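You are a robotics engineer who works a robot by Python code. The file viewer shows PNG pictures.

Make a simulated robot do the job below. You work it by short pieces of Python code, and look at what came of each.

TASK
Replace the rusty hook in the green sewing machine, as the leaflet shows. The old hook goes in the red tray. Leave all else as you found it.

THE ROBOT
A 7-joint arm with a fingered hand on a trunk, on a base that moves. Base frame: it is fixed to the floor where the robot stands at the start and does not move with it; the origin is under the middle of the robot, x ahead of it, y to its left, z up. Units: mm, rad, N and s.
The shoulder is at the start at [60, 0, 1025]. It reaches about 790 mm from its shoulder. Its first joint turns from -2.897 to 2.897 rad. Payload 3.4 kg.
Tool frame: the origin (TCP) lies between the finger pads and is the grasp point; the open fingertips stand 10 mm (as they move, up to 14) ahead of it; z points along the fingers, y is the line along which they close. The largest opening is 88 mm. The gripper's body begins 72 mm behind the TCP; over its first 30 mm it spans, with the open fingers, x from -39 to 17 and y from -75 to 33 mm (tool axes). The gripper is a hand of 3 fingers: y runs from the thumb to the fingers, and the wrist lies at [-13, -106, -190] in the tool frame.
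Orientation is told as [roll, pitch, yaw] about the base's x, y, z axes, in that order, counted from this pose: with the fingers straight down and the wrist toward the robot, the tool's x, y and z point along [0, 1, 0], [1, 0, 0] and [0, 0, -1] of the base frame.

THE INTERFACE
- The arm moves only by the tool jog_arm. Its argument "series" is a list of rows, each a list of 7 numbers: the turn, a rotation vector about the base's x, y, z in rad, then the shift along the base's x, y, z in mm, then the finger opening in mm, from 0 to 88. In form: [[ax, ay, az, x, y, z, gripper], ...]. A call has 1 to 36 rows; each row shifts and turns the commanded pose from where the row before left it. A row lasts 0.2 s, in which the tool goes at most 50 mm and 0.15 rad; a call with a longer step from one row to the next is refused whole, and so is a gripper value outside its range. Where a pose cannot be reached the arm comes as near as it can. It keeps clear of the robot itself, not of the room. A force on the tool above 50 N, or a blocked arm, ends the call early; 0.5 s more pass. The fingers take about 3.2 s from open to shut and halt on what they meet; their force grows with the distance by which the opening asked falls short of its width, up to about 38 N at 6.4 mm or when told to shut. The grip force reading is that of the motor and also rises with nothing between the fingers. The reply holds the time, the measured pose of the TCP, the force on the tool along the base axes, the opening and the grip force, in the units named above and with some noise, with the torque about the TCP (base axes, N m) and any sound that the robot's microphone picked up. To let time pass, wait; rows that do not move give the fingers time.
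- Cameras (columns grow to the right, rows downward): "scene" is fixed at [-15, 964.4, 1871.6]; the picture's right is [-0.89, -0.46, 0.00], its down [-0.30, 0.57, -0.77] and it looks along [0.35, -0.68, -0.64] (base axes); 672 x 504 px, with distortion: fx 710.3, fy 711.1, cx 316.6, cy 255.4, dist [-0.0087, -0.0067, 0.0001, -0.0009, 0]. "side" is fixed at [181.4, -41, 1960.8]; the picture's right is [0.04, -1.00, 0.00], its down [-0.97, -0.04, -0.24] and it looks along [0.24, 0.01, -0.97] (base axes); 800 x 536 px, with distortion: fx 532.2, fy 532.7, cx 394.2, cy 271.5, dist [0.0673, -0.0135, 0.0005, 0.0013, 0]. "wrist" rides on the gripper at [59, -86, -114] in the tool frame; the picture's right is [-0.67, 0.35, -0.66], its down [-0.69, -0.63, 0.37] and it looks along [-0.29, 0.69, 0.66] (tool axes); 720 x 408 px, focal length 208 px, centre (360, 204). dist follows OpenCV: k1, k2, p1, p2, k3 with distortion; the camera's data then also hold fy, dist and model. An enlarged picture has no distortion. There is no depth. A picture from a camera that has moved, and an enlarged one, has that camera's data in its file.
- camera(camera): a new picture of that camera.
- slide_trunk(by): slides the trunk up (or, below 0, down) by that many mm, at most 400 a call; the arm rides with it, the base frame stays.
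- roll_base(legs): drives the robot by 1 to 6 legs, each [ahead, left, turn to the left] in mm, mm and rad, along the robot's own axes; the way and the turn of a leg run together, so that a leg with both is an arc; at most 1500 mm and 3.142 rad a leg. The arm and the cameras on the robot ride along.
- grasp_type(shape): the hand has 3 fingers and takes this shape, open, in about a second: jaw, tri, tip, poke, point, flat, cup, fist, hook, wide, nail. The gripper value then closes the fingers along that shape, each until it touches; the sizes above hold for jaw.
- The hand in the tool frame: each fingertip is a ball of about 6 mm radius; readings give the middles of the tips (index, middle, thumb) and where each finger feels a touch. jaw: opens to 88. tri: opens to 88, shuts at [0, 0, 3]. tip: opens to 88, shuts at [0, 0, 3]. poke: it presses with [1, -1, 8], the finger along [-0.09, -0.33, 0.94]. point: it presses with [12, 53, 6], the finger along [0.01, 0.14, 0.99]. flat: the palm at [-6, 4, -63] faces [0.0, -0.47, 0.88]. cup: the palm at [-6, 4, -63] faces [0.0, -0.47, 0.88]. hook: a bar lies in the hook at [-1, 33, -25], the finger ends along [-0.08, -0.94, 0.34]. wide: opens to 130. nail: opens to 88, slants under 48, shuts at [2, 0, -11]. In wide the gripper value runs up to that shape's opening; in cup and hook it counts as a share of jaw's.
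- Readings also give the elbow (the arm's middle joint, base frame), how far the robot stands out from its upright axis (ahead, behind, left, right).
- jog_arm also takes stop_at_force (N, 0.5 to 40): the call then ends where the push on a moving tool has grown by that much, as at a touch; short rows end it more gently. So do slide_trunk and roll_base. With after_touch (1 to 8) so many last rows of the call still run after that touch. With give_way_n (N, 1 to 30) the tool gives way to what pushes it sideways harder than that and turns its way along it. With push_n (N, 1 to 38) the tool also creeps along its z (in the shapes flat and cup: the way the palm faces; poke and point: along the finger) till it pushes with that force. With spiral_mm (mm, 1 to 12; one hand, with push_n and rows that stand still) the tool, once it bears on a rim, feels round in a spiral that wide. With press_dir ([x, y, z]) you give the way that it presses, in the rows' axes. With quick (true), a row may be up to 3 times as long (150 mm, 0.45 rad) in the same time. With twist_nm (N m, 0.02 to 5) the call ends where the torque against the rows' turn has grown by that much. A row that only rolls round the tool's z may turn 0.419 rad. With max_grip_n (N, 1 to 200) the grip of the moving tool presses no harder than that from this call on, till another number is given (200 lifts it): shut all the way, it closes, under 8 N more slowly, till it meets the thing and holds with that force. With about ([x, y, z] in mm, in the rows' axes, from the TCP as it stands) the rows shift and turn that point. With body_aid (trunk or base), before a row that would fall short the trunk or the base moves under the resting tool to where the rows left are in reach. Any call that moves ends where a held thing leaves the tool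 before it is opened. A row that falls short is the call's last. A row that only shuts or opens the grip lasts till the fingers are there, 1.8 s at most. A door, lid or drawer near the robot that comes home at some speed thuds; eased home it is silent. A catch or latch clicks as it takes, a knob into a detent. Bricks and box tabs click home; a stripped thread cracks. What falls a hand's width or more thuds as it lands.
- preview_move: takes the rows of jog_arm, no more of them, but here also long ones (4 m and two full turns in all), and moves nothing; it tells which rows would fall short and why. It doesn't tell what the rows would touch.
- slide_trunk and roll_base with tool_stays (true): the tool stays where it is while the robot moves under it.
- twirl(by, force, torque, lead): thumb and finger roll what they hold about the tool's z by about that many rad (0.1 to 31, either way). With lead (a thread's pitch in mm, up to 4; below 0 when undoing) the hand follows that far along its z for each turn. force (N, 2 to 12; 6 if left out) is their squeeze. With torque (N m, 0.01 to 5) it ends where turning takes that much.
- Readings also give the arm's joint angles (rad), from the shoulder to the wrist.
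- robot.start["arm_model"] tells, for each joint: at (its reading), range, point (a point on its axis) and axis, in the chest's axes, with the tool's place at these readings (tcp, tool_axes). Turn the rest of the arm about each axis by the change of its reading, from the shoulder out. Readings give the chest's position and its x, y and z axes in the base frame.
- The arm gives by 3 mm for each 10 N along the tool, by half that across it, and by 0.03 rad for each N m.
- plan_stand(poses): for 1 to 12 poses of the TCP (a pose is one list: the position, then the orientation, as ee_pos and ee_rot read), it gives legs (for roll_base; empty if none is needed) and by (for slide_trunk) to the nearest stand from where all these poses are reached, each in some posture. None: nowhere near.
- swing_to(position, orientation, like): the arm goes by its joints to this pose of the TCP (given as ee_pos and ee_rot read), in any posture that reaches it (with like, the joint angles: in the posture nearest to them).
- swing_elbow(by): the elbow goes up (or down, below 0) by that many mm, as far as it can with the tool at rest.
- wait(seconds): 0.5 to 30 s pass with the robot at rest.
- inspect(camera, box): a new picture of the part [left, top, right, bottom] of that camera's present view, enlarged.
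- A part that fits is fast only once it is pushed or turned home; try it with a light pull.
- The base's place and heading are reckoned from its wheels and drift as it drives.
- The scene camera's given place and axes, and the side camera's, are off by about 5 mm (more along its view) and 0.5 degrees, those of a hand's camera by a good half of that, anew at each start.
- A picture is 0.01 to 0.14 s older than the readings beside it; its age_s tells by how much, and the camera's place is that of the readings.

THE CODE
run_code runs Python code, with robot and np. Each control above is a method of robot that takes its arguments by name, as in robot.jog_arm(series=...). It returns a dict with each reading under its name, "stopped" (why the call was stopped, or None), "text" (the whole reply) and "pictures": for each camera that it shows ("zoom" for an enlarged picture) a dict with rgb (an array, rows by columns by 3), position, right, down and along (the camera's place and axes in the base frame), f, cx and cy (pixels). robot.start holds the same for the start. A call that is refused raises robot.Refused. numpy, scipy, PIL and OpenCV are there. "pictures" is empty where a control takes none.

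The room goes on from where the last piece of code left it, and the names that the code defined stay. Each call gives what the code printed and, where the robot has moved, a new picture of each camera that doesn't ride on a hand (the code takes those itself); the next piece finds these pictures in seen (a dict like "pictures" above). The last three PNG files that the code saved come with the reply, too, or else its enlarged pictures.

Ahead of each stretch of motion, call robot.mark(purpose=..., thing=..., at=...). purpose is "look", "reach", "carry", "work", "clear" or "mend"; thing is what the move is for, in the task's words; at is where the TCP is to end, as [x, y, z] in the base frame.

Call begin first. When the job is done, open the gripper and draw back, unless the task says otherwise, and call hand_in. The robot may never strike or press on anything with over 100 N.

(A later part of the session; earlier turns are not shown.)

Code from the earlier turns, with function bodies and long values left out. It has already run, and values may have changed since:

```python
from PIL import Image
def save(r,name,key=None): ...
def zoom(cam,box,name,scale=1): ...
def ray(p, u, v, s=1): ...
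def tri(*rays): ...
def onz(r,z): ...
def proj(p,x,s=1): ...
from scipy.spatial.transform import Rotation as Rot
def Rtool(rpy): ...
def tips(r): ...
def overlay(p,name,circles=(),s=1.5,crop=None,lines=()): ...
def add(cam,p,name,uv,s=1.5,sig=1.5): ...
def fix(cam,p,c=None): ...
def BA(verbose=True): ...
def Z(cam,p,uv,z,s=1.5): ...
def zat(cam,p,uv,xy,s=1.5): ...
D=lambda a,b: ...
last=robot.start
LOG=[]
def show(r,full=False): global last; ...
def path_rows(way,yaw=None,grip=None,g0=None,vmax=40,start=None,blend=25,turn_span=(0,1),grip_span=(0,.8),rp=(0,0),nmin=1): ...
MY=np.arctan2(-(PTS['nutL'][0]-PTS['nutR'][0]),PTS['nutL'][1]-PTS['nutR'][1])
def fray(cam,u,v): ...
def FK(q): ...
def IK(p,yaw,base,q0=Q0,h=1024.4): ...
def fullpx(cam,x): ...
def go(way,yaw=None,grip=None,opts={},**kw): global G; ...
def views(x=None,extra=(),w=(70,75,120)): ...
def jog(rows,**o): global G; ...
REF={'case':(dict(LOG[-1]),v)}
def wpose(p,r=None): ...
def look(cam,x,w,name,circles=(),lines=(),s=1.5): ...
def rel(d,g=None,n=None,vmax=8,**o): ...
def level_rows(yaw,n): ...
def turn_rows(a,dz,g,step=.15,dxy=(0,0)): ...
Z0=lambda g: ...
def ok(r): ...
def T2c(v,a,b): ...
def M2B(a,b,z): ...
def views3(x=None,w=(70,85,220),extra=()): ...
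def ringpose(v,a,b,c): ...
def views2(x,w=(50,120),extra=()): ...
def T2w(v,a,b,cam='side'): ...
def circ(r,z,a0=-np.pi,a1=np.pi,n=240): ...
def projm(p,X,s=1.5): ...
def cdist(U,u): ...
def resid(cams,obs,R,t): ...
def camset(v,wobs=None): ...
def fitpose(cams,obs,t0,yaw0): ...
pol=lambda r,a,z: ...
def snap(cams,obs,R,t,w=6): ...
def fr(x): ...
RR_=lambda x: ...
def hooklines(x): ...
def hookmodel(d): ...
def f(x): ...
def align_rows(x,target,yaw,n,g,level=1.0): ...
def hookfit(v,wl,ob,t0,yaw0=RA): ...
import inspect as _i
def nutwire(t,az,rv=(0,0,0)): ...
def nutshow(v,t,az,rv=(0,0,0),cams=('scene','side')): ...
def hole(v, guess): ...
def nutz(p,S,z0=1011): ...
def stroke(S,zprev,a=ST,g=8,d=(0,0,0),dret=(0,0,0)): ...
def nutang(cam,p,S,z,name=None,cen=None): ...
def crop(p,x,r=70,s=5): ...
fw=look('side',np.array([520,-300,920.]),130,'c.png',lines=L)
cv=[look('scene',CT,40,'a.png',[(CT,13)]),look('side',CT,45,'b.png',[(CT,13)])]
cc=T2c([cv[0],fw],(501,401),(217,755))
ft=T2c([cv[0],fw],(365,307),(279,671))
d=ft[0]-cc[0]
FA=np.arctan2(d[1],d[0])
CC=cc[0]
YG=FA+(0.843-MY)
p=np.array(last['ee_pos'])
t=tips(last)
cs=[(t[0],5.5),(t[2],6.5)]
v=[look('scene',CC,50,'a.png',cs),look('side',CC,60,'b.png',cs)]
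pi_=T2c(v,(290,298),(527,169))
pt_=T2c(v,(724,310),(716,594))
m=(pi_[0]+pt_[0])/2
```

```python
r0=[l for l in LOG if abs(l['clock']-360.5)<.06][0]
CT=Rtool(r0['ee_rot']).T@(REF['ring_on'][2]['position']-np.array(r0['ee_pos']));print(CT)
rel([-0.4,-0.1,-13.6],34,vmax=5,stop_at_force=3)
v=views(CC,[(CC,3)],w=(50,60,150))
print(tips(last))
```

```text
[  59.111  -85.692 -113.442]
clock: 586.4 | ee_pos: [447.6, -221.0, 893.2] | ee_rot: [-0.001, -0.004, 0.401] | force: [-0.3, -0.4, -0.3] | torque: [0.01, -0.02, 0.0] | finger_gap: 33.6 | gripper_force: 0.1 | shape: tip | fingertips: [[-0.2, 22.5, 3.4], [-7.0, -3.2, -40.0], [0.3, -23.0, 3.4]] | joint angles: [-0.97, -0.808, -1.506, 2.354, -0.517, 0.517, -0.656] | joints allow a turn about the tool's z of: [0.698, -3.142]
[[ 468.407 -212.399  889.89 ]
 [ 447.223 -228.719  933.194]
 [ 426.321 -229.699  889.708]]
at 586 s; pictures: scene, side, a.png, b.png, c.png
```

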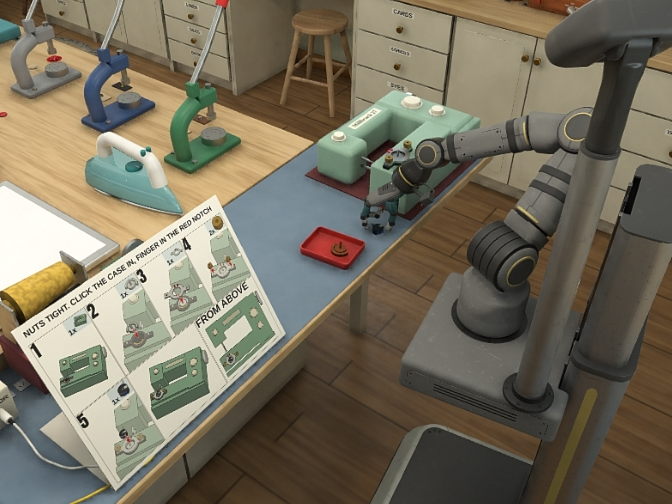

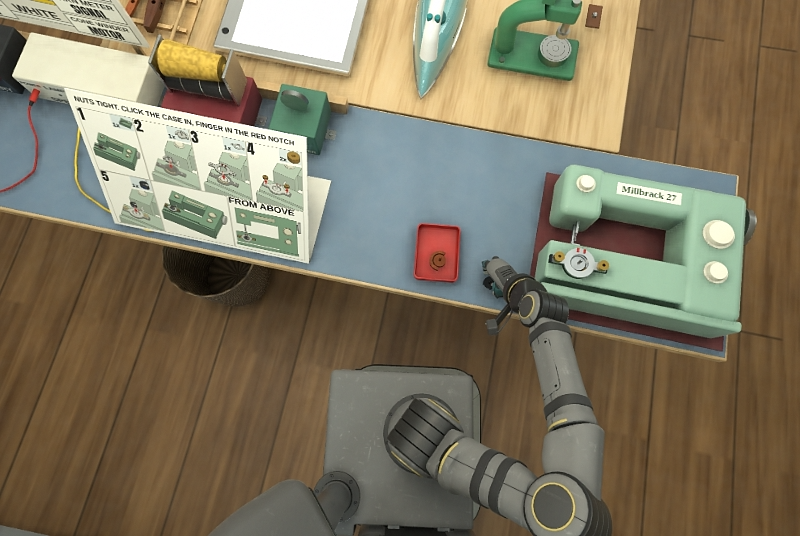

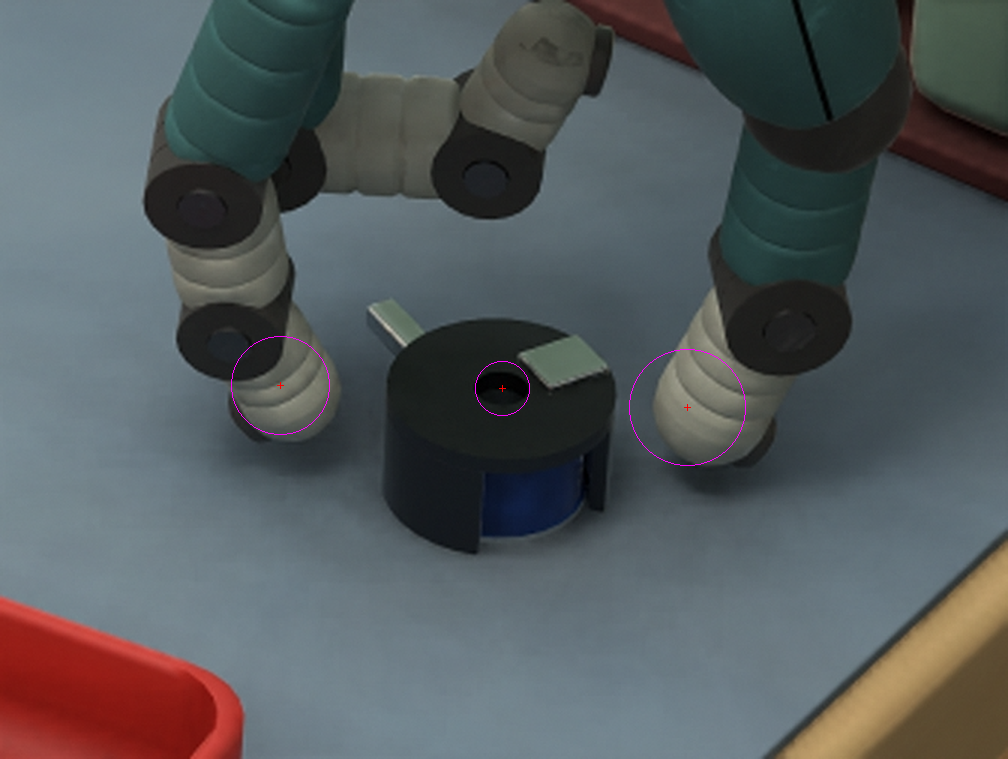

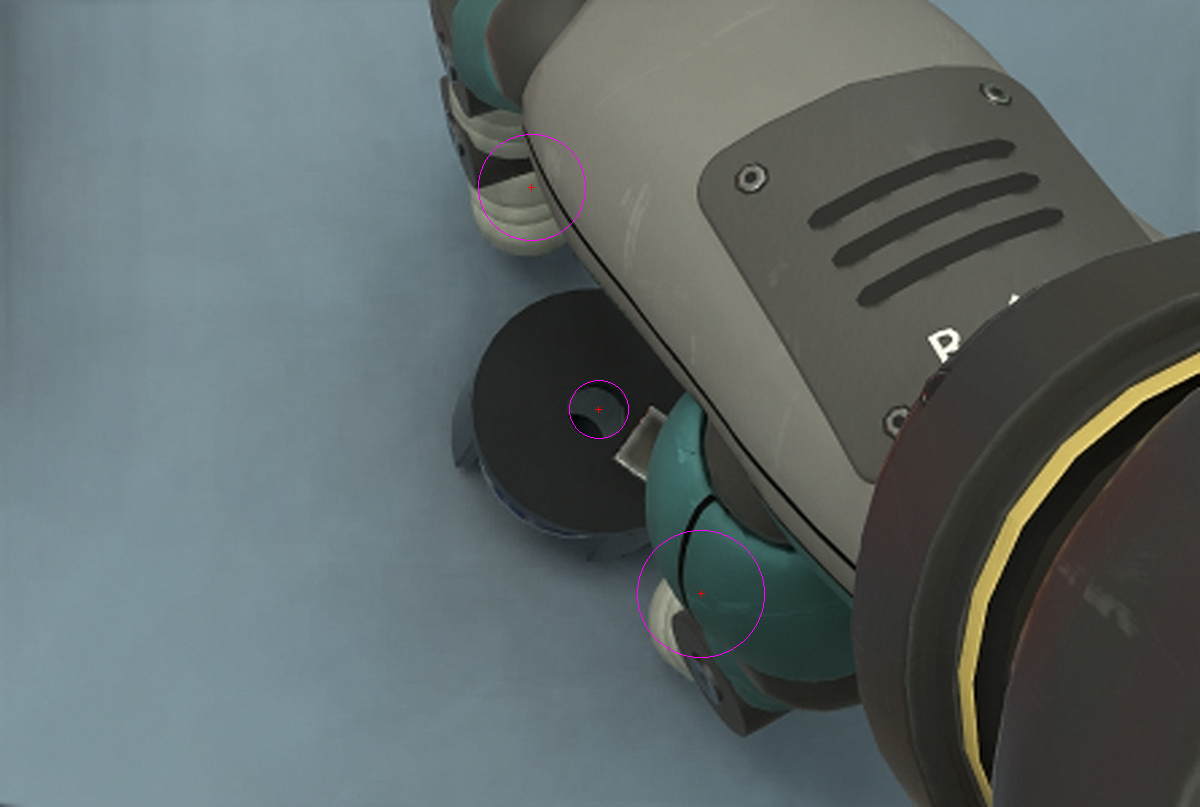

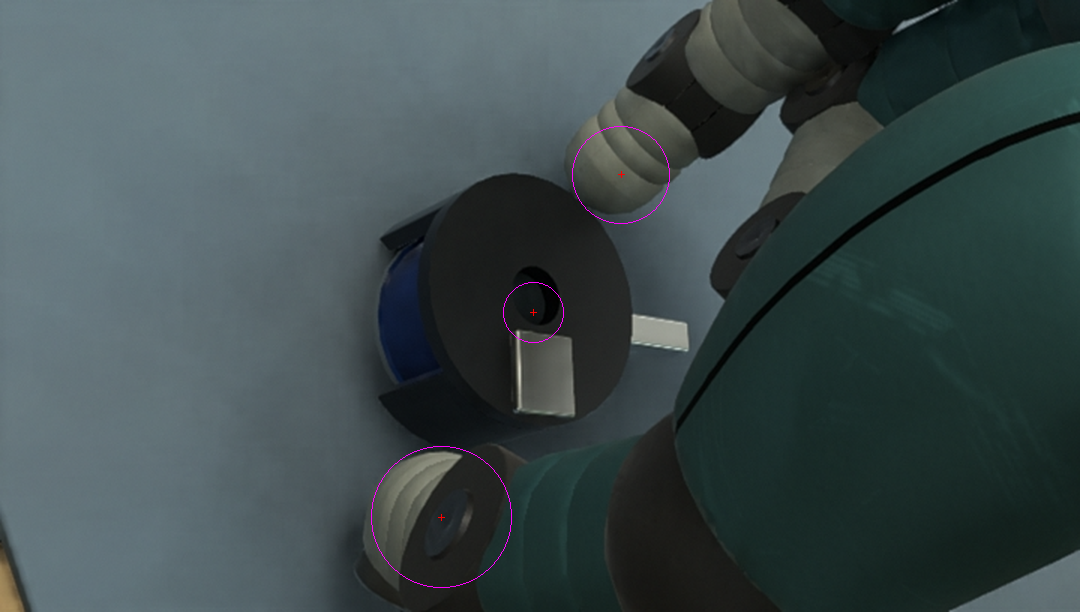

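```python
pi_=T2c(v,(287,389),(527,200));pt_=T2c(v,(712,406),(711,615));m=(pi_[0]+pt_[0])/2;print(pi_,pt_,m,CC-m)
e=np.array([np.cos(.401),np.sin(.401),0]);n_=np.array([-e[1],e[0],0]);print((CC-m)@e,(CC-m)@n_)
```

```text
(array([ 467.196, -211.846,  890.093]), [0.1938025316882702, 0.19380253168833073]) (array([ 423.886, -230.627,  890.251]), [0.13864180087382982, 0.13864180087370997]) [ 445.541 -221.237  890.172] [-1.306  2.597  3.504]
-0.18917016599594264 2.9004585290827585
at 586 s; pictures: none, as the robot has not moved
```

```python
jog([[0,0,0,-0.6,1.1,0.5,33],[0,0,0,-0.6,1.1,0.5,31]])
v=views(CC,[(CC,3)],w=(50,60,150))
print(tips(last))
```

```text
clock: 587.3 | ee_pos: [445.5, -218.5, 894.8] | ee_rot: [-0.001, -0.004, 0.401] | force: [-0.1, 0.6, -0.6] | torque: [0.0, 0.0, 0.03] | finger_gap: 32.0 | gripper_force: 0.0 | shape: tip | fingertips: [[-0.3, 21.5, 3.3], [-7.0, -3.2, -40.0], [-0.1, -21.6, 2.7]] | joint angles: [-0.962, -0.803, -1.492, 2.361, -0.513, 0.517, -0.651] | joints allow a turn about the tool's z of: [0.698, -3.142]
[[ 465.425 -210.382  891.586]
 [ 445.123 -226.219  934.794]
 [ 425.664 -227.022  892.014]]
at 587 s; pictures: scene, side, a.png, b.png, c.png
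```

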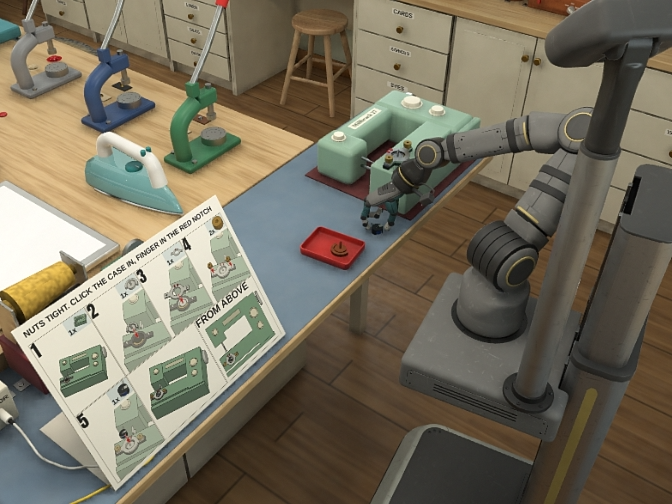

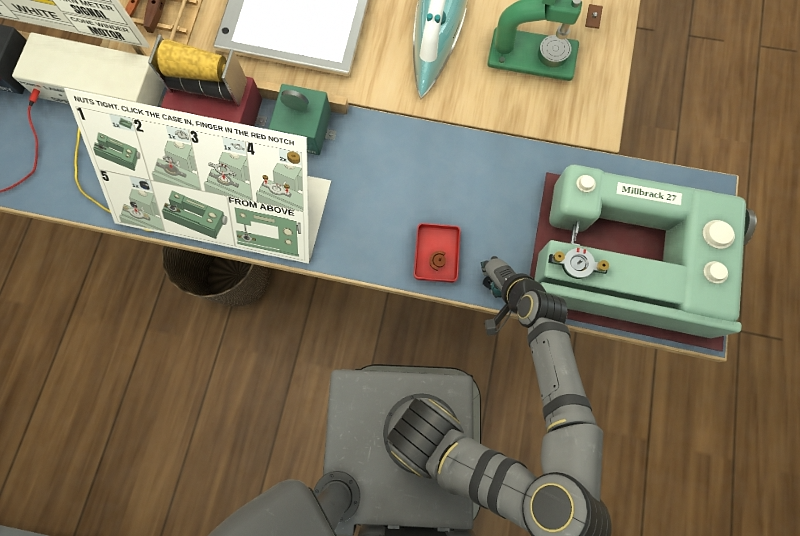

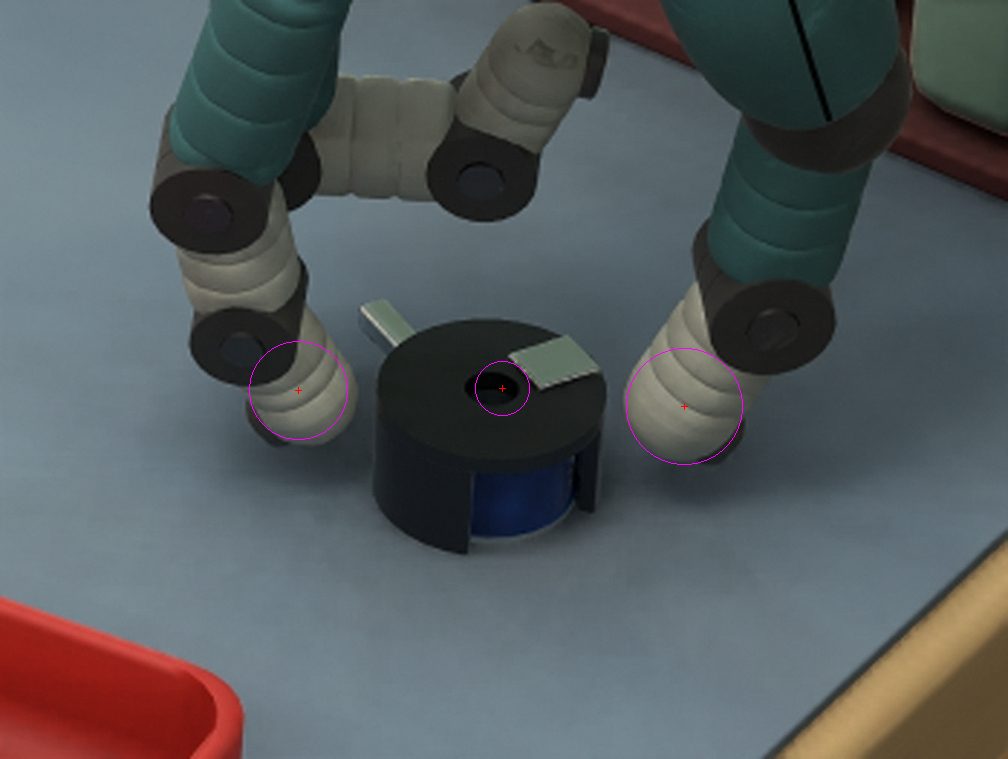

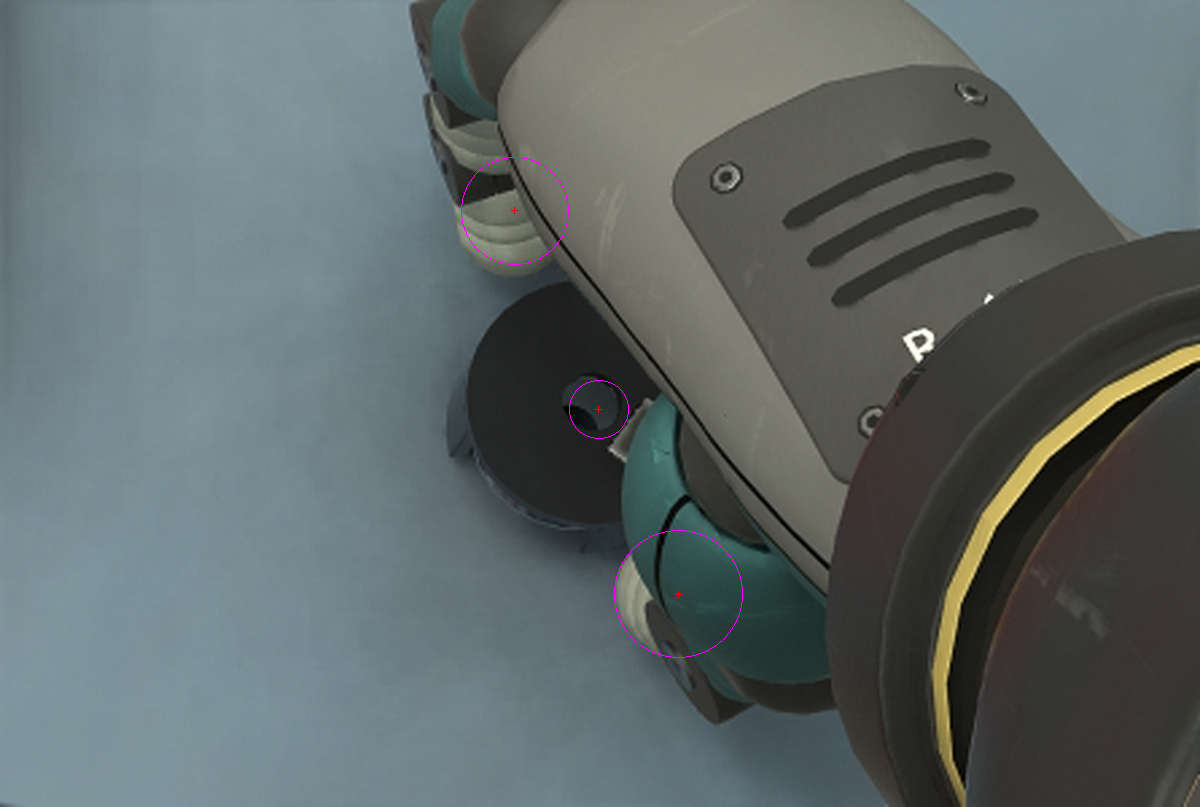

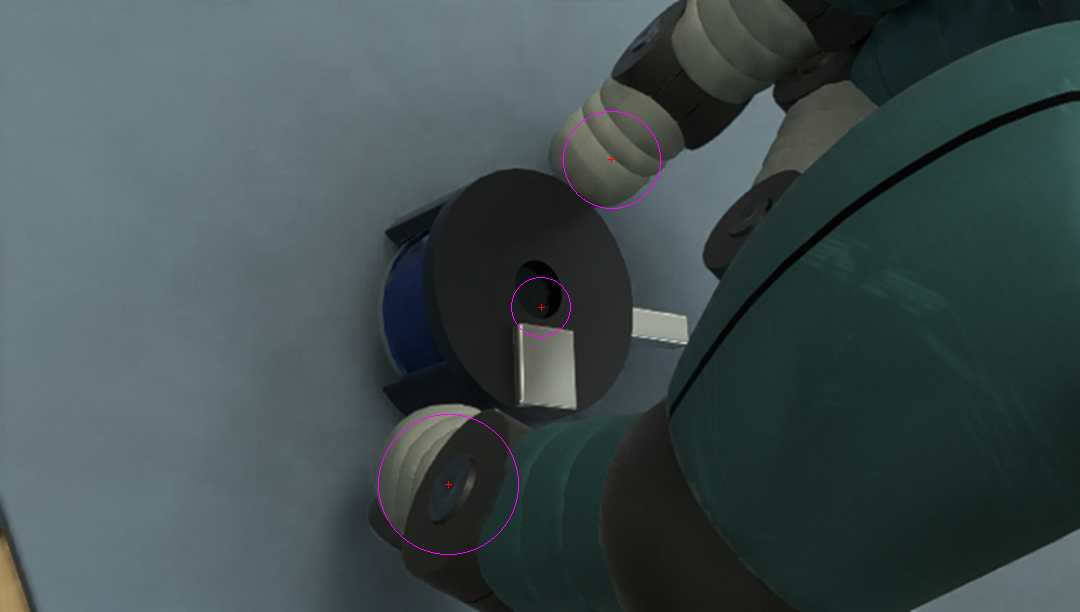

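```python
pi_=T2c(v,(304,392),(511,220));pt_=T2c(v,(682,403),(677,593));m=(pi_[0]+pt_[0])/2;CC=T2c(v,(491,388),(591,403))[0];print(m,CC,(CC-m)@e,(CC-m)@n_)
assert abs((CC-m)@n_)<1.2
jog([Z0(28),Z0(0),Z0(0)],max_grip_n=10)
v=views(CC,[(CC,3)],w=(50,60,150))
```

```text
[ 445.08  -218.31   892.324] [ 445.035 -217.739  894.033] 0.1822239909432995 0.5435849446332691
clock: 588.6 | ee_pos: [445.5, -218.5, 894.7] | ee_rot: [-0.001, -0.004, 0.401] | force: [-0.4, -0.2, -0.2] | mean force: [0.06, 0.11, 0.11] | torque: [0.02, -0.01, -0.01] | finger_gap: 23.2 | gripper_force: 10.3 | shape: tip | fingertips: [[0.8, 15.6, 2.8], [-7.5, -2.6, -44.3], [-0.2, -15.2, 1.9]] | touch: [[1.2, 13.3, 2.4], -, [-0.1, -12.7, 2.3]] | joint angles: [-0.963, -0.803, -1.494, 2.361, -0.513, 0.517, -0.651] | joints allow a turn about the tool's z of: [0.698, -3.142]
at 589 s; pictures: scene, side, a.png, b.png, c.png
```

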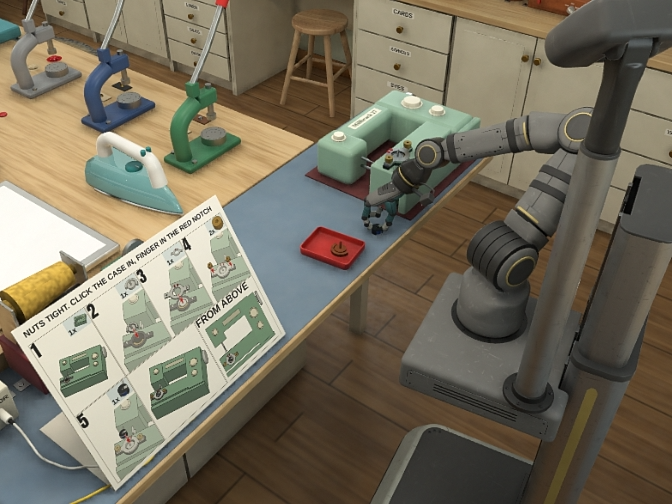

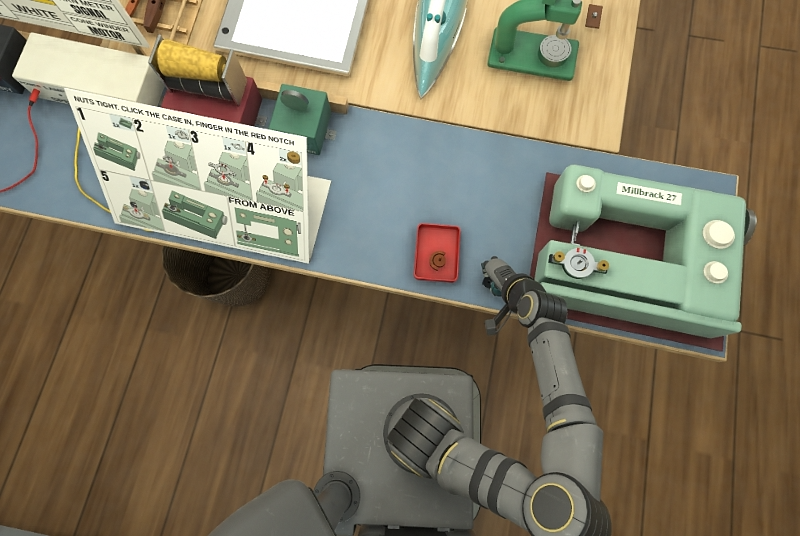

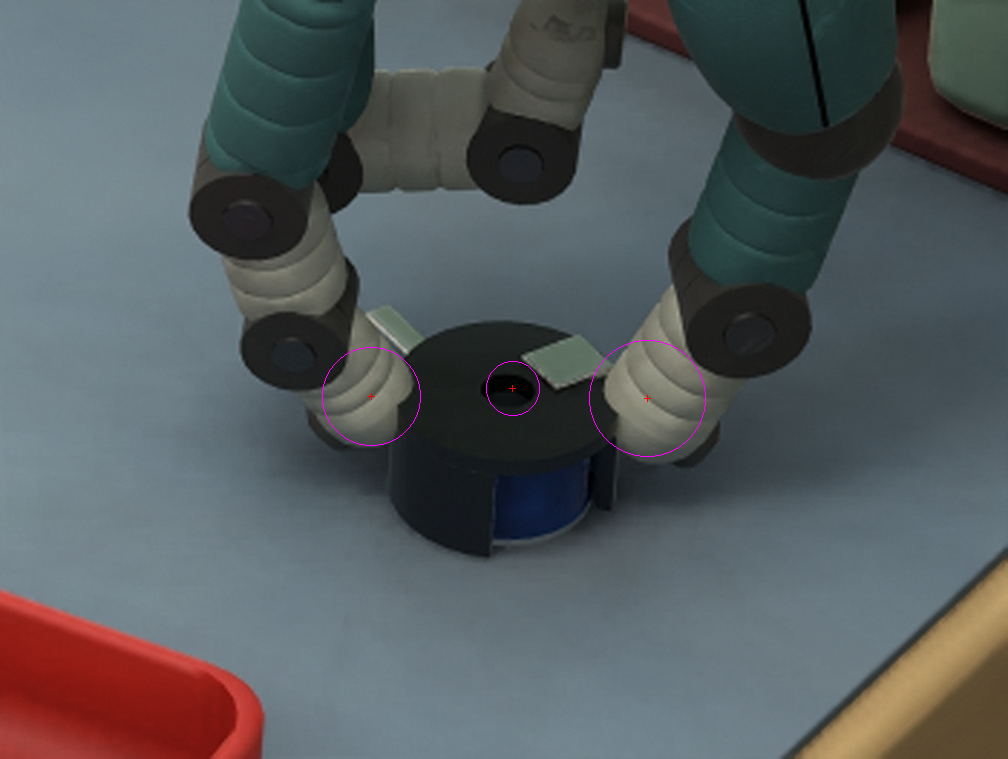

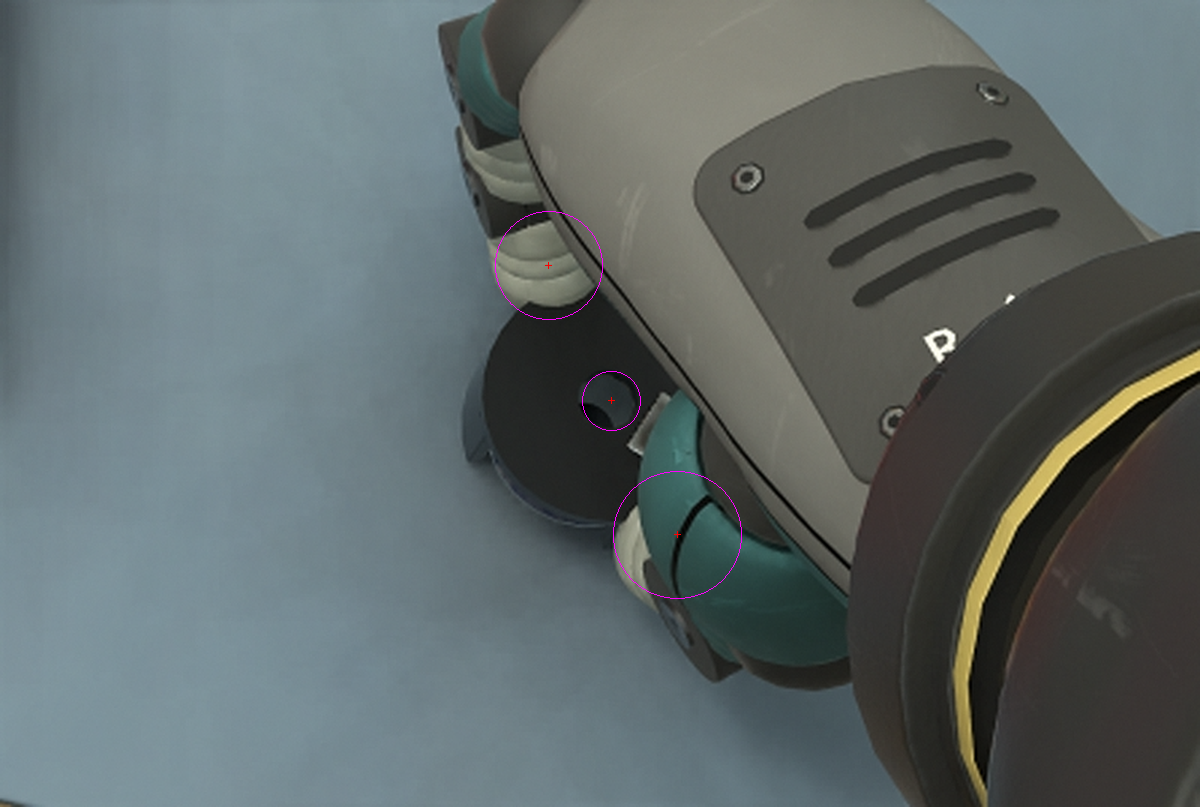

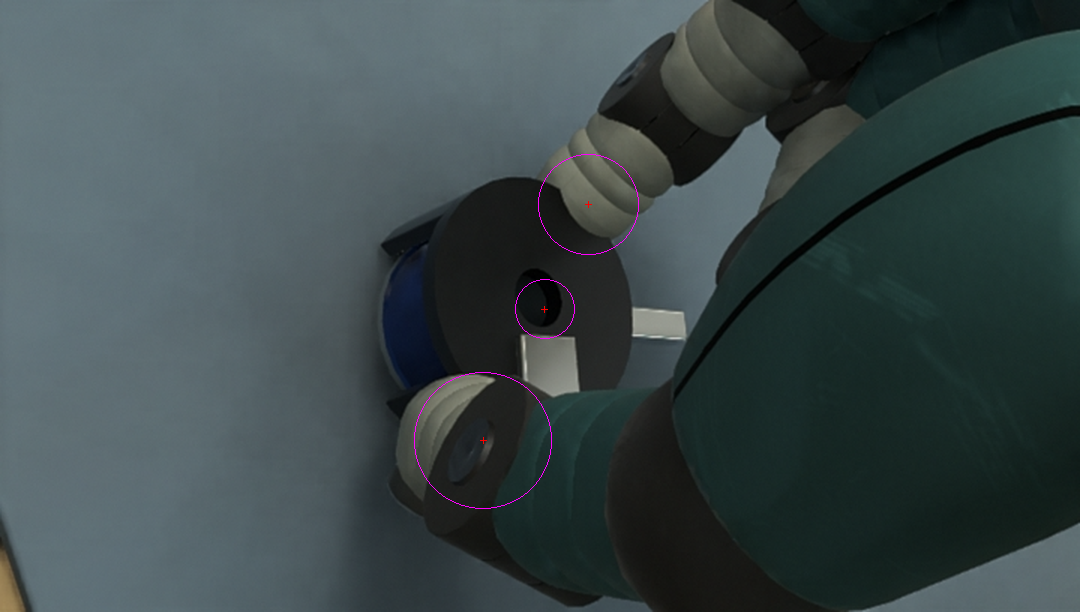

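```python
robot.mark(purpose='carry',thing='bobbin case',at=[464.1,-366,1007])
PIN=np.array([464.1,-365.7,1010.5])
p=np.array(last['ee_pos'])
ok(go([[p[0],p[1],1055],[PIN[0],PIN[1],1055],[PIN[0],PIN[1],1030]],0.78,0,blend=40,vmax=30,turn_span=(.3,.95)))
v=views(PIN+[0,0,5],[(PIN,1.2),(PIN+[0,0,18.5],3)],w=(55,65,170))
```

```text
clock: 592.0 | ee_pos: [462.7, -365.3, 1030.2] | ee_rot: [0.002, -0.003, 0.783] | force: [-0.6, 0.8, -0.5] | torque: [0.0, 0.03, 0.0] | finger_gap: 22.7 | gripper_force: 10.3 | shape: tip | fingertips: [[0.0, 15.7, 2.8], [-7.1, -1.6, -48.9], [-1.0, -16.5, 1.9]] | touch: [[0.8, 13.2, 3.0], -, [-1.7, -13.0, 2.6]] | joint angles: [-1.321, -1.028, -1.511, 1.4, -0.452, 1.438, -1.147] | joints allow a turn about the tool's z of: [3.84, -0.698]
at 592 s; pictures: scene, side, a.png, b.png, c.png
```

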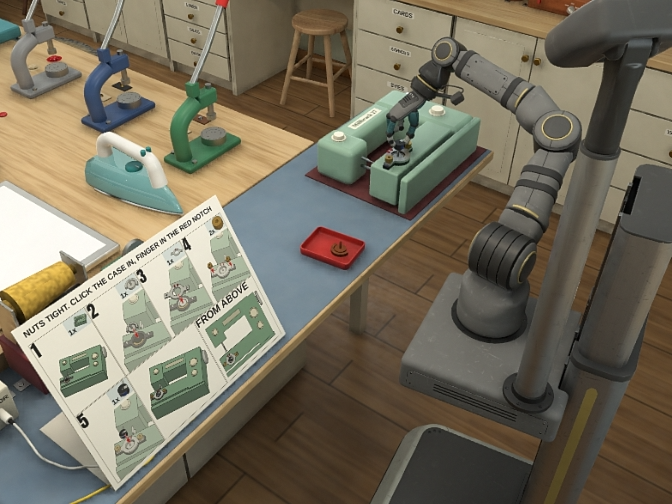

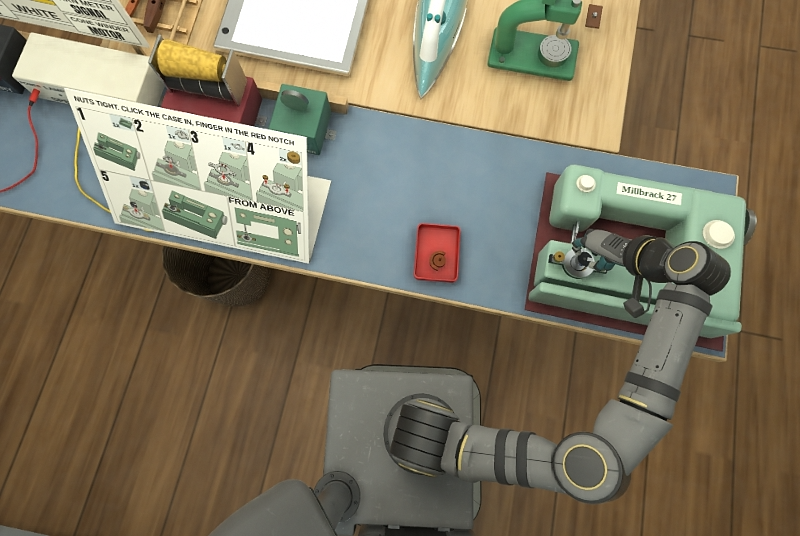

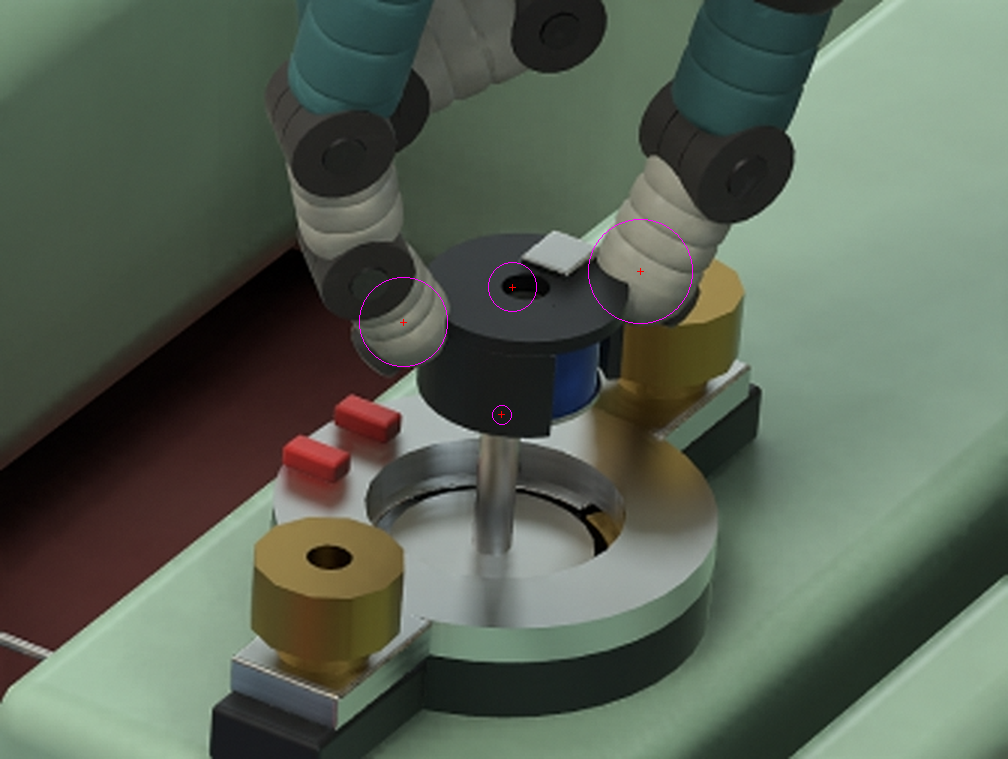

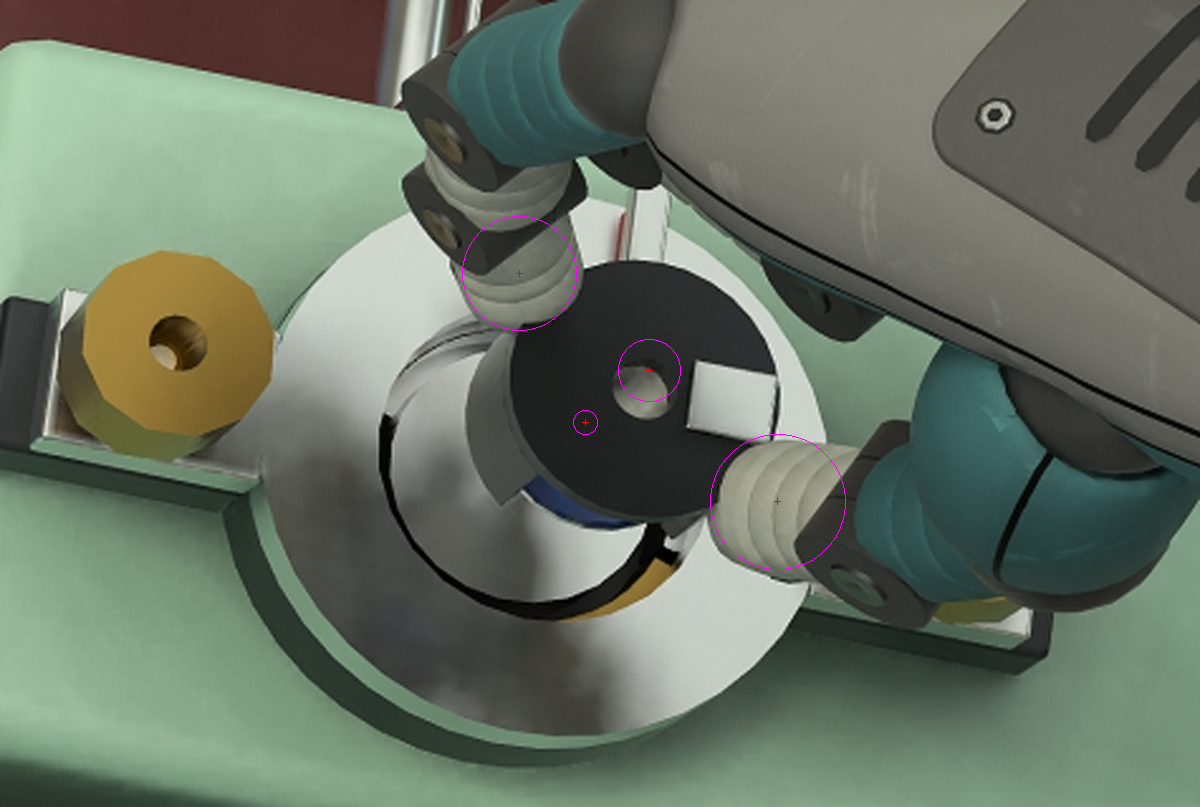

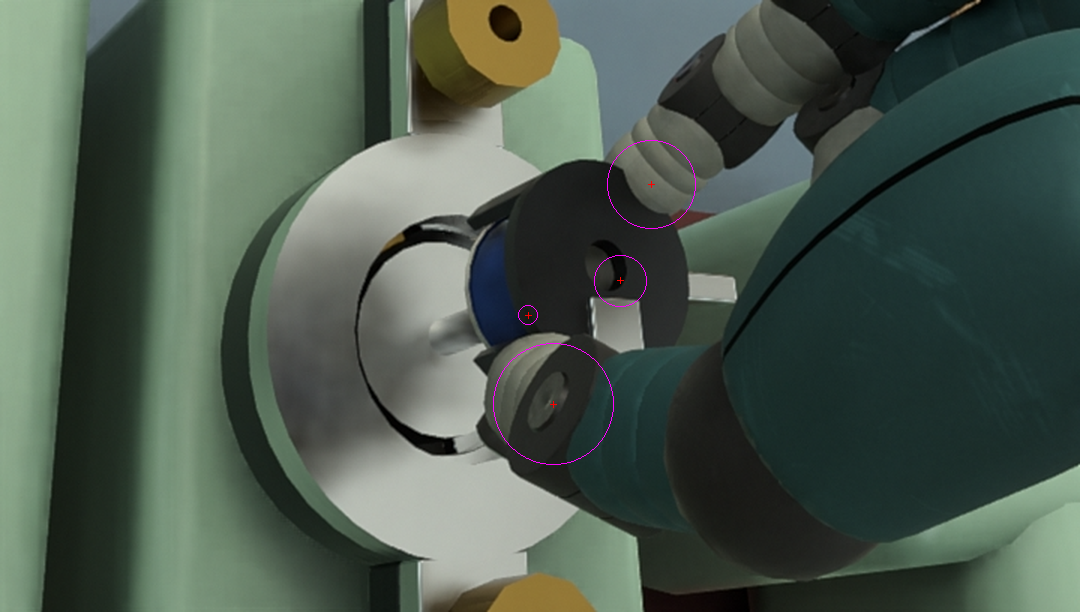

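```python
ct=T2c(v,(526,287),(643,388));print(ct,PIN-ct[0])
print('pin',zat('scene',REF['ring_on'][0],(510,329),PIN),T2c(REF['ring_on'],(510,329),(635,378)))
a=Z('side',v[1],(779,376),ct[0][2]+1)-Z('side',v[1],(695,361),ct[0][2]+1);print('latch az',np.arctan2(a[1],a[0])+np.pi/2)
a=Z('side',v[1],(654,195),ct[0][2]-5.6)-ct[0];print('finger az',np.arctan2(a[1],a[0]))
def casewire(t,az,rv=(0,0,0)):
    R=(Rot.from_rotvec(rv)*Rot.from_rotvec([0,0,az])).as_matrix()
    L=[circ(12.7,0,n=50),circ(3.1,0,n=20),circ(12.7,-14,-np.pi+.62,np.pi-.62,n=50),np.array([[12.7,1.5,-5.6],[26,1.5,-5.6],[26,-1.5,-5.6],[12.7,-1.5,-5.6]])]
    return [l@R.T+t for l in L]
def caseshow(v,t,az,rv=(0,0,0),name='n.png'):
    ims=[]
    for cam,p in zip(('scene','side'),v):
        q=fix(cam,p);u=proj(q,t-[0,0,5],3)
        overlay(q,name,(),3,crop=[int(u[0]-380),int(u[1]-430),int(u[0]+380),int(u[1]+330)],lines=casewire(t,az,rv));ims.append((255*(np.array(Image.open(name))[:760,:760]/255)**.6).astype(np.uint8))
    Image.fromarray(np.hstack(ims)).save(name)
caseshow(v,ct[0],-0.19)
caseshow([cv[0],fw],cc[0],FA,name='m.png')
```

```text
(array([ 461.912, -364.566, 1030.224]), [0.029839202468954804, 0.029839202468851782]) [  2.188  -1.134 -19.724]
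pin [ 464.001 -365.736 1010.361] (array([ 464.137, -365.681, 1010.408]), [0.15129309251327747, 0.15129309251361522])
latch az -0.1446362720104859
finger az -0.1811224076576493
at 592 s; pictures: n.png, m.png
```

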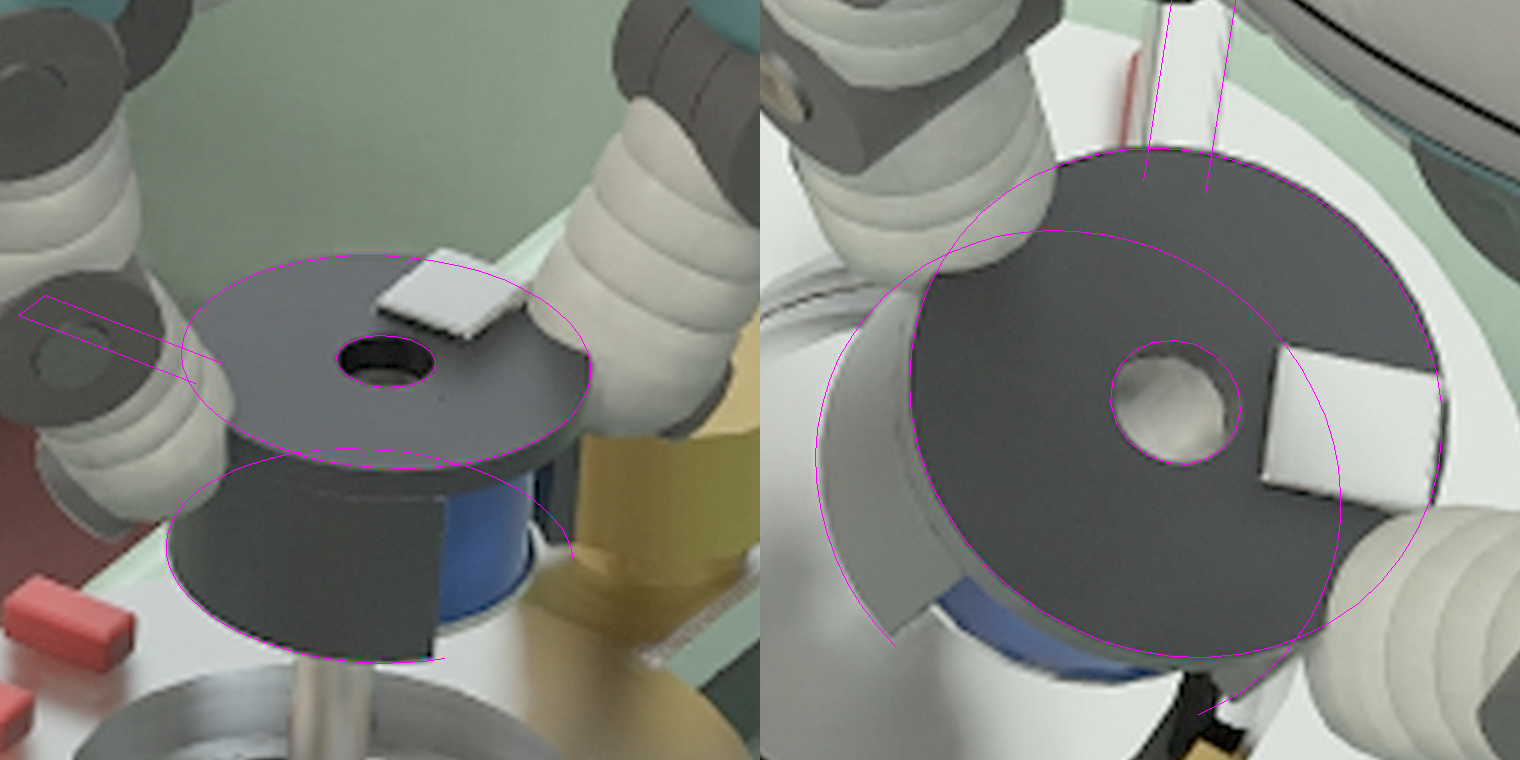

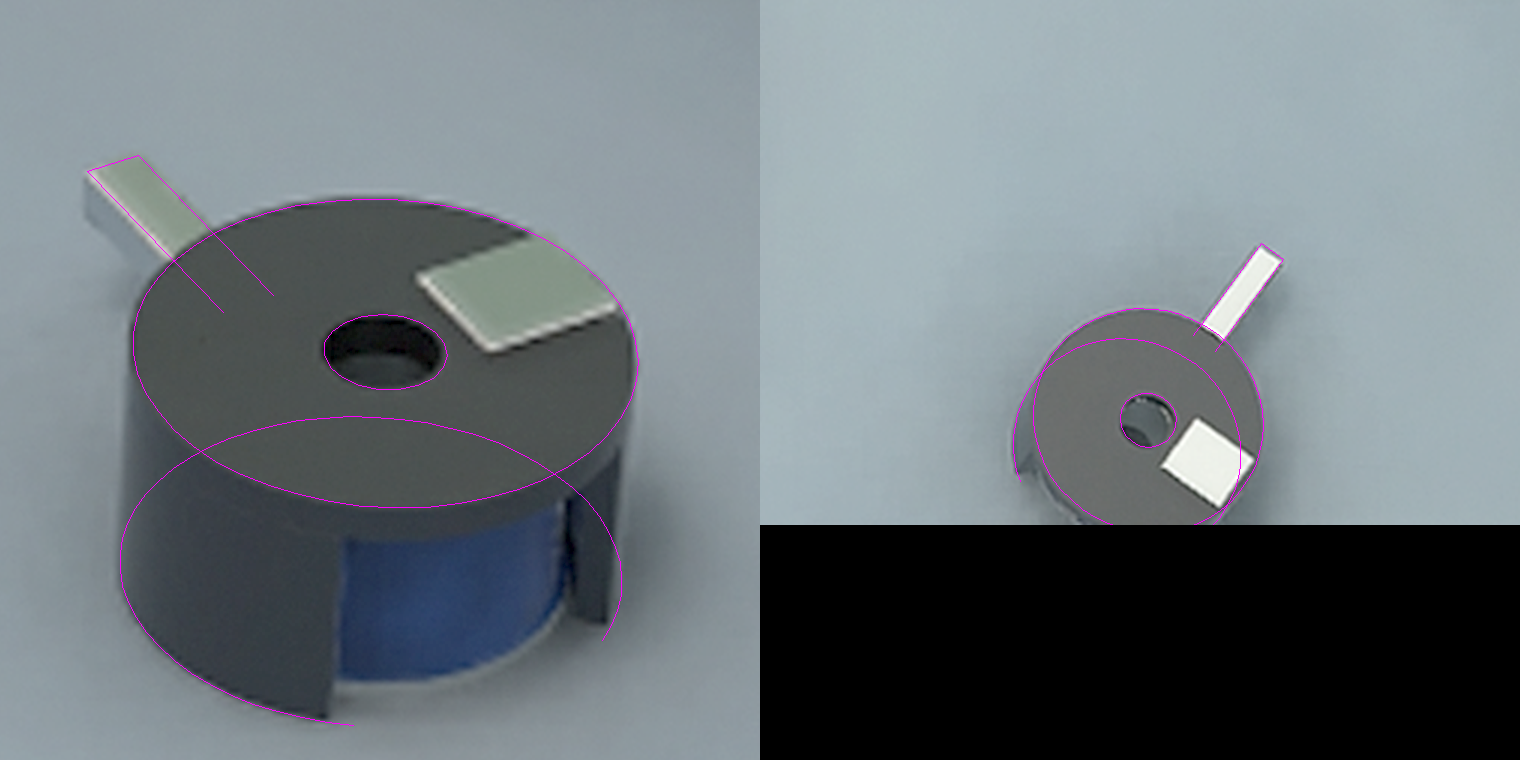

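```python
rel([1.7,-0.9,-4.3],0,vmax=2.5,stop_at_force=2)
v=views(PIN+[0,0,5],[(PIN,1.2),(PIN+[0,0,15.3],3)],w=(55,65,170))
```

```text
clock: 592.8 | ee_pos: [463.4, -365.6, 1027.1] | ee_rot: [0.002, -0.003, 0.783] | force: [-0.2, -0.9, -0.9] | torque: [-0.02, 0.0, -0.01] | finger_gap: 22.7 | gripper_force: 9.9 | shape: tip | fingertips: [[0.0, 15.7, 2.8], [-7.1, -1.6, -48.9], [-1.0, -16.5, 1.9]] | touch: [[1.3, 12.9, 3.3], -, [-1.4, -12.0, 2.0]] | joint angles: [-1.325, -1.033, -1.518, 1.403, -0.456, 1.429, -1.148] | joints allow a turn about the tool's z of: [3.84, -0.698]
at 593 s; pictures: scene, side, a.png, b.png, c.png
```

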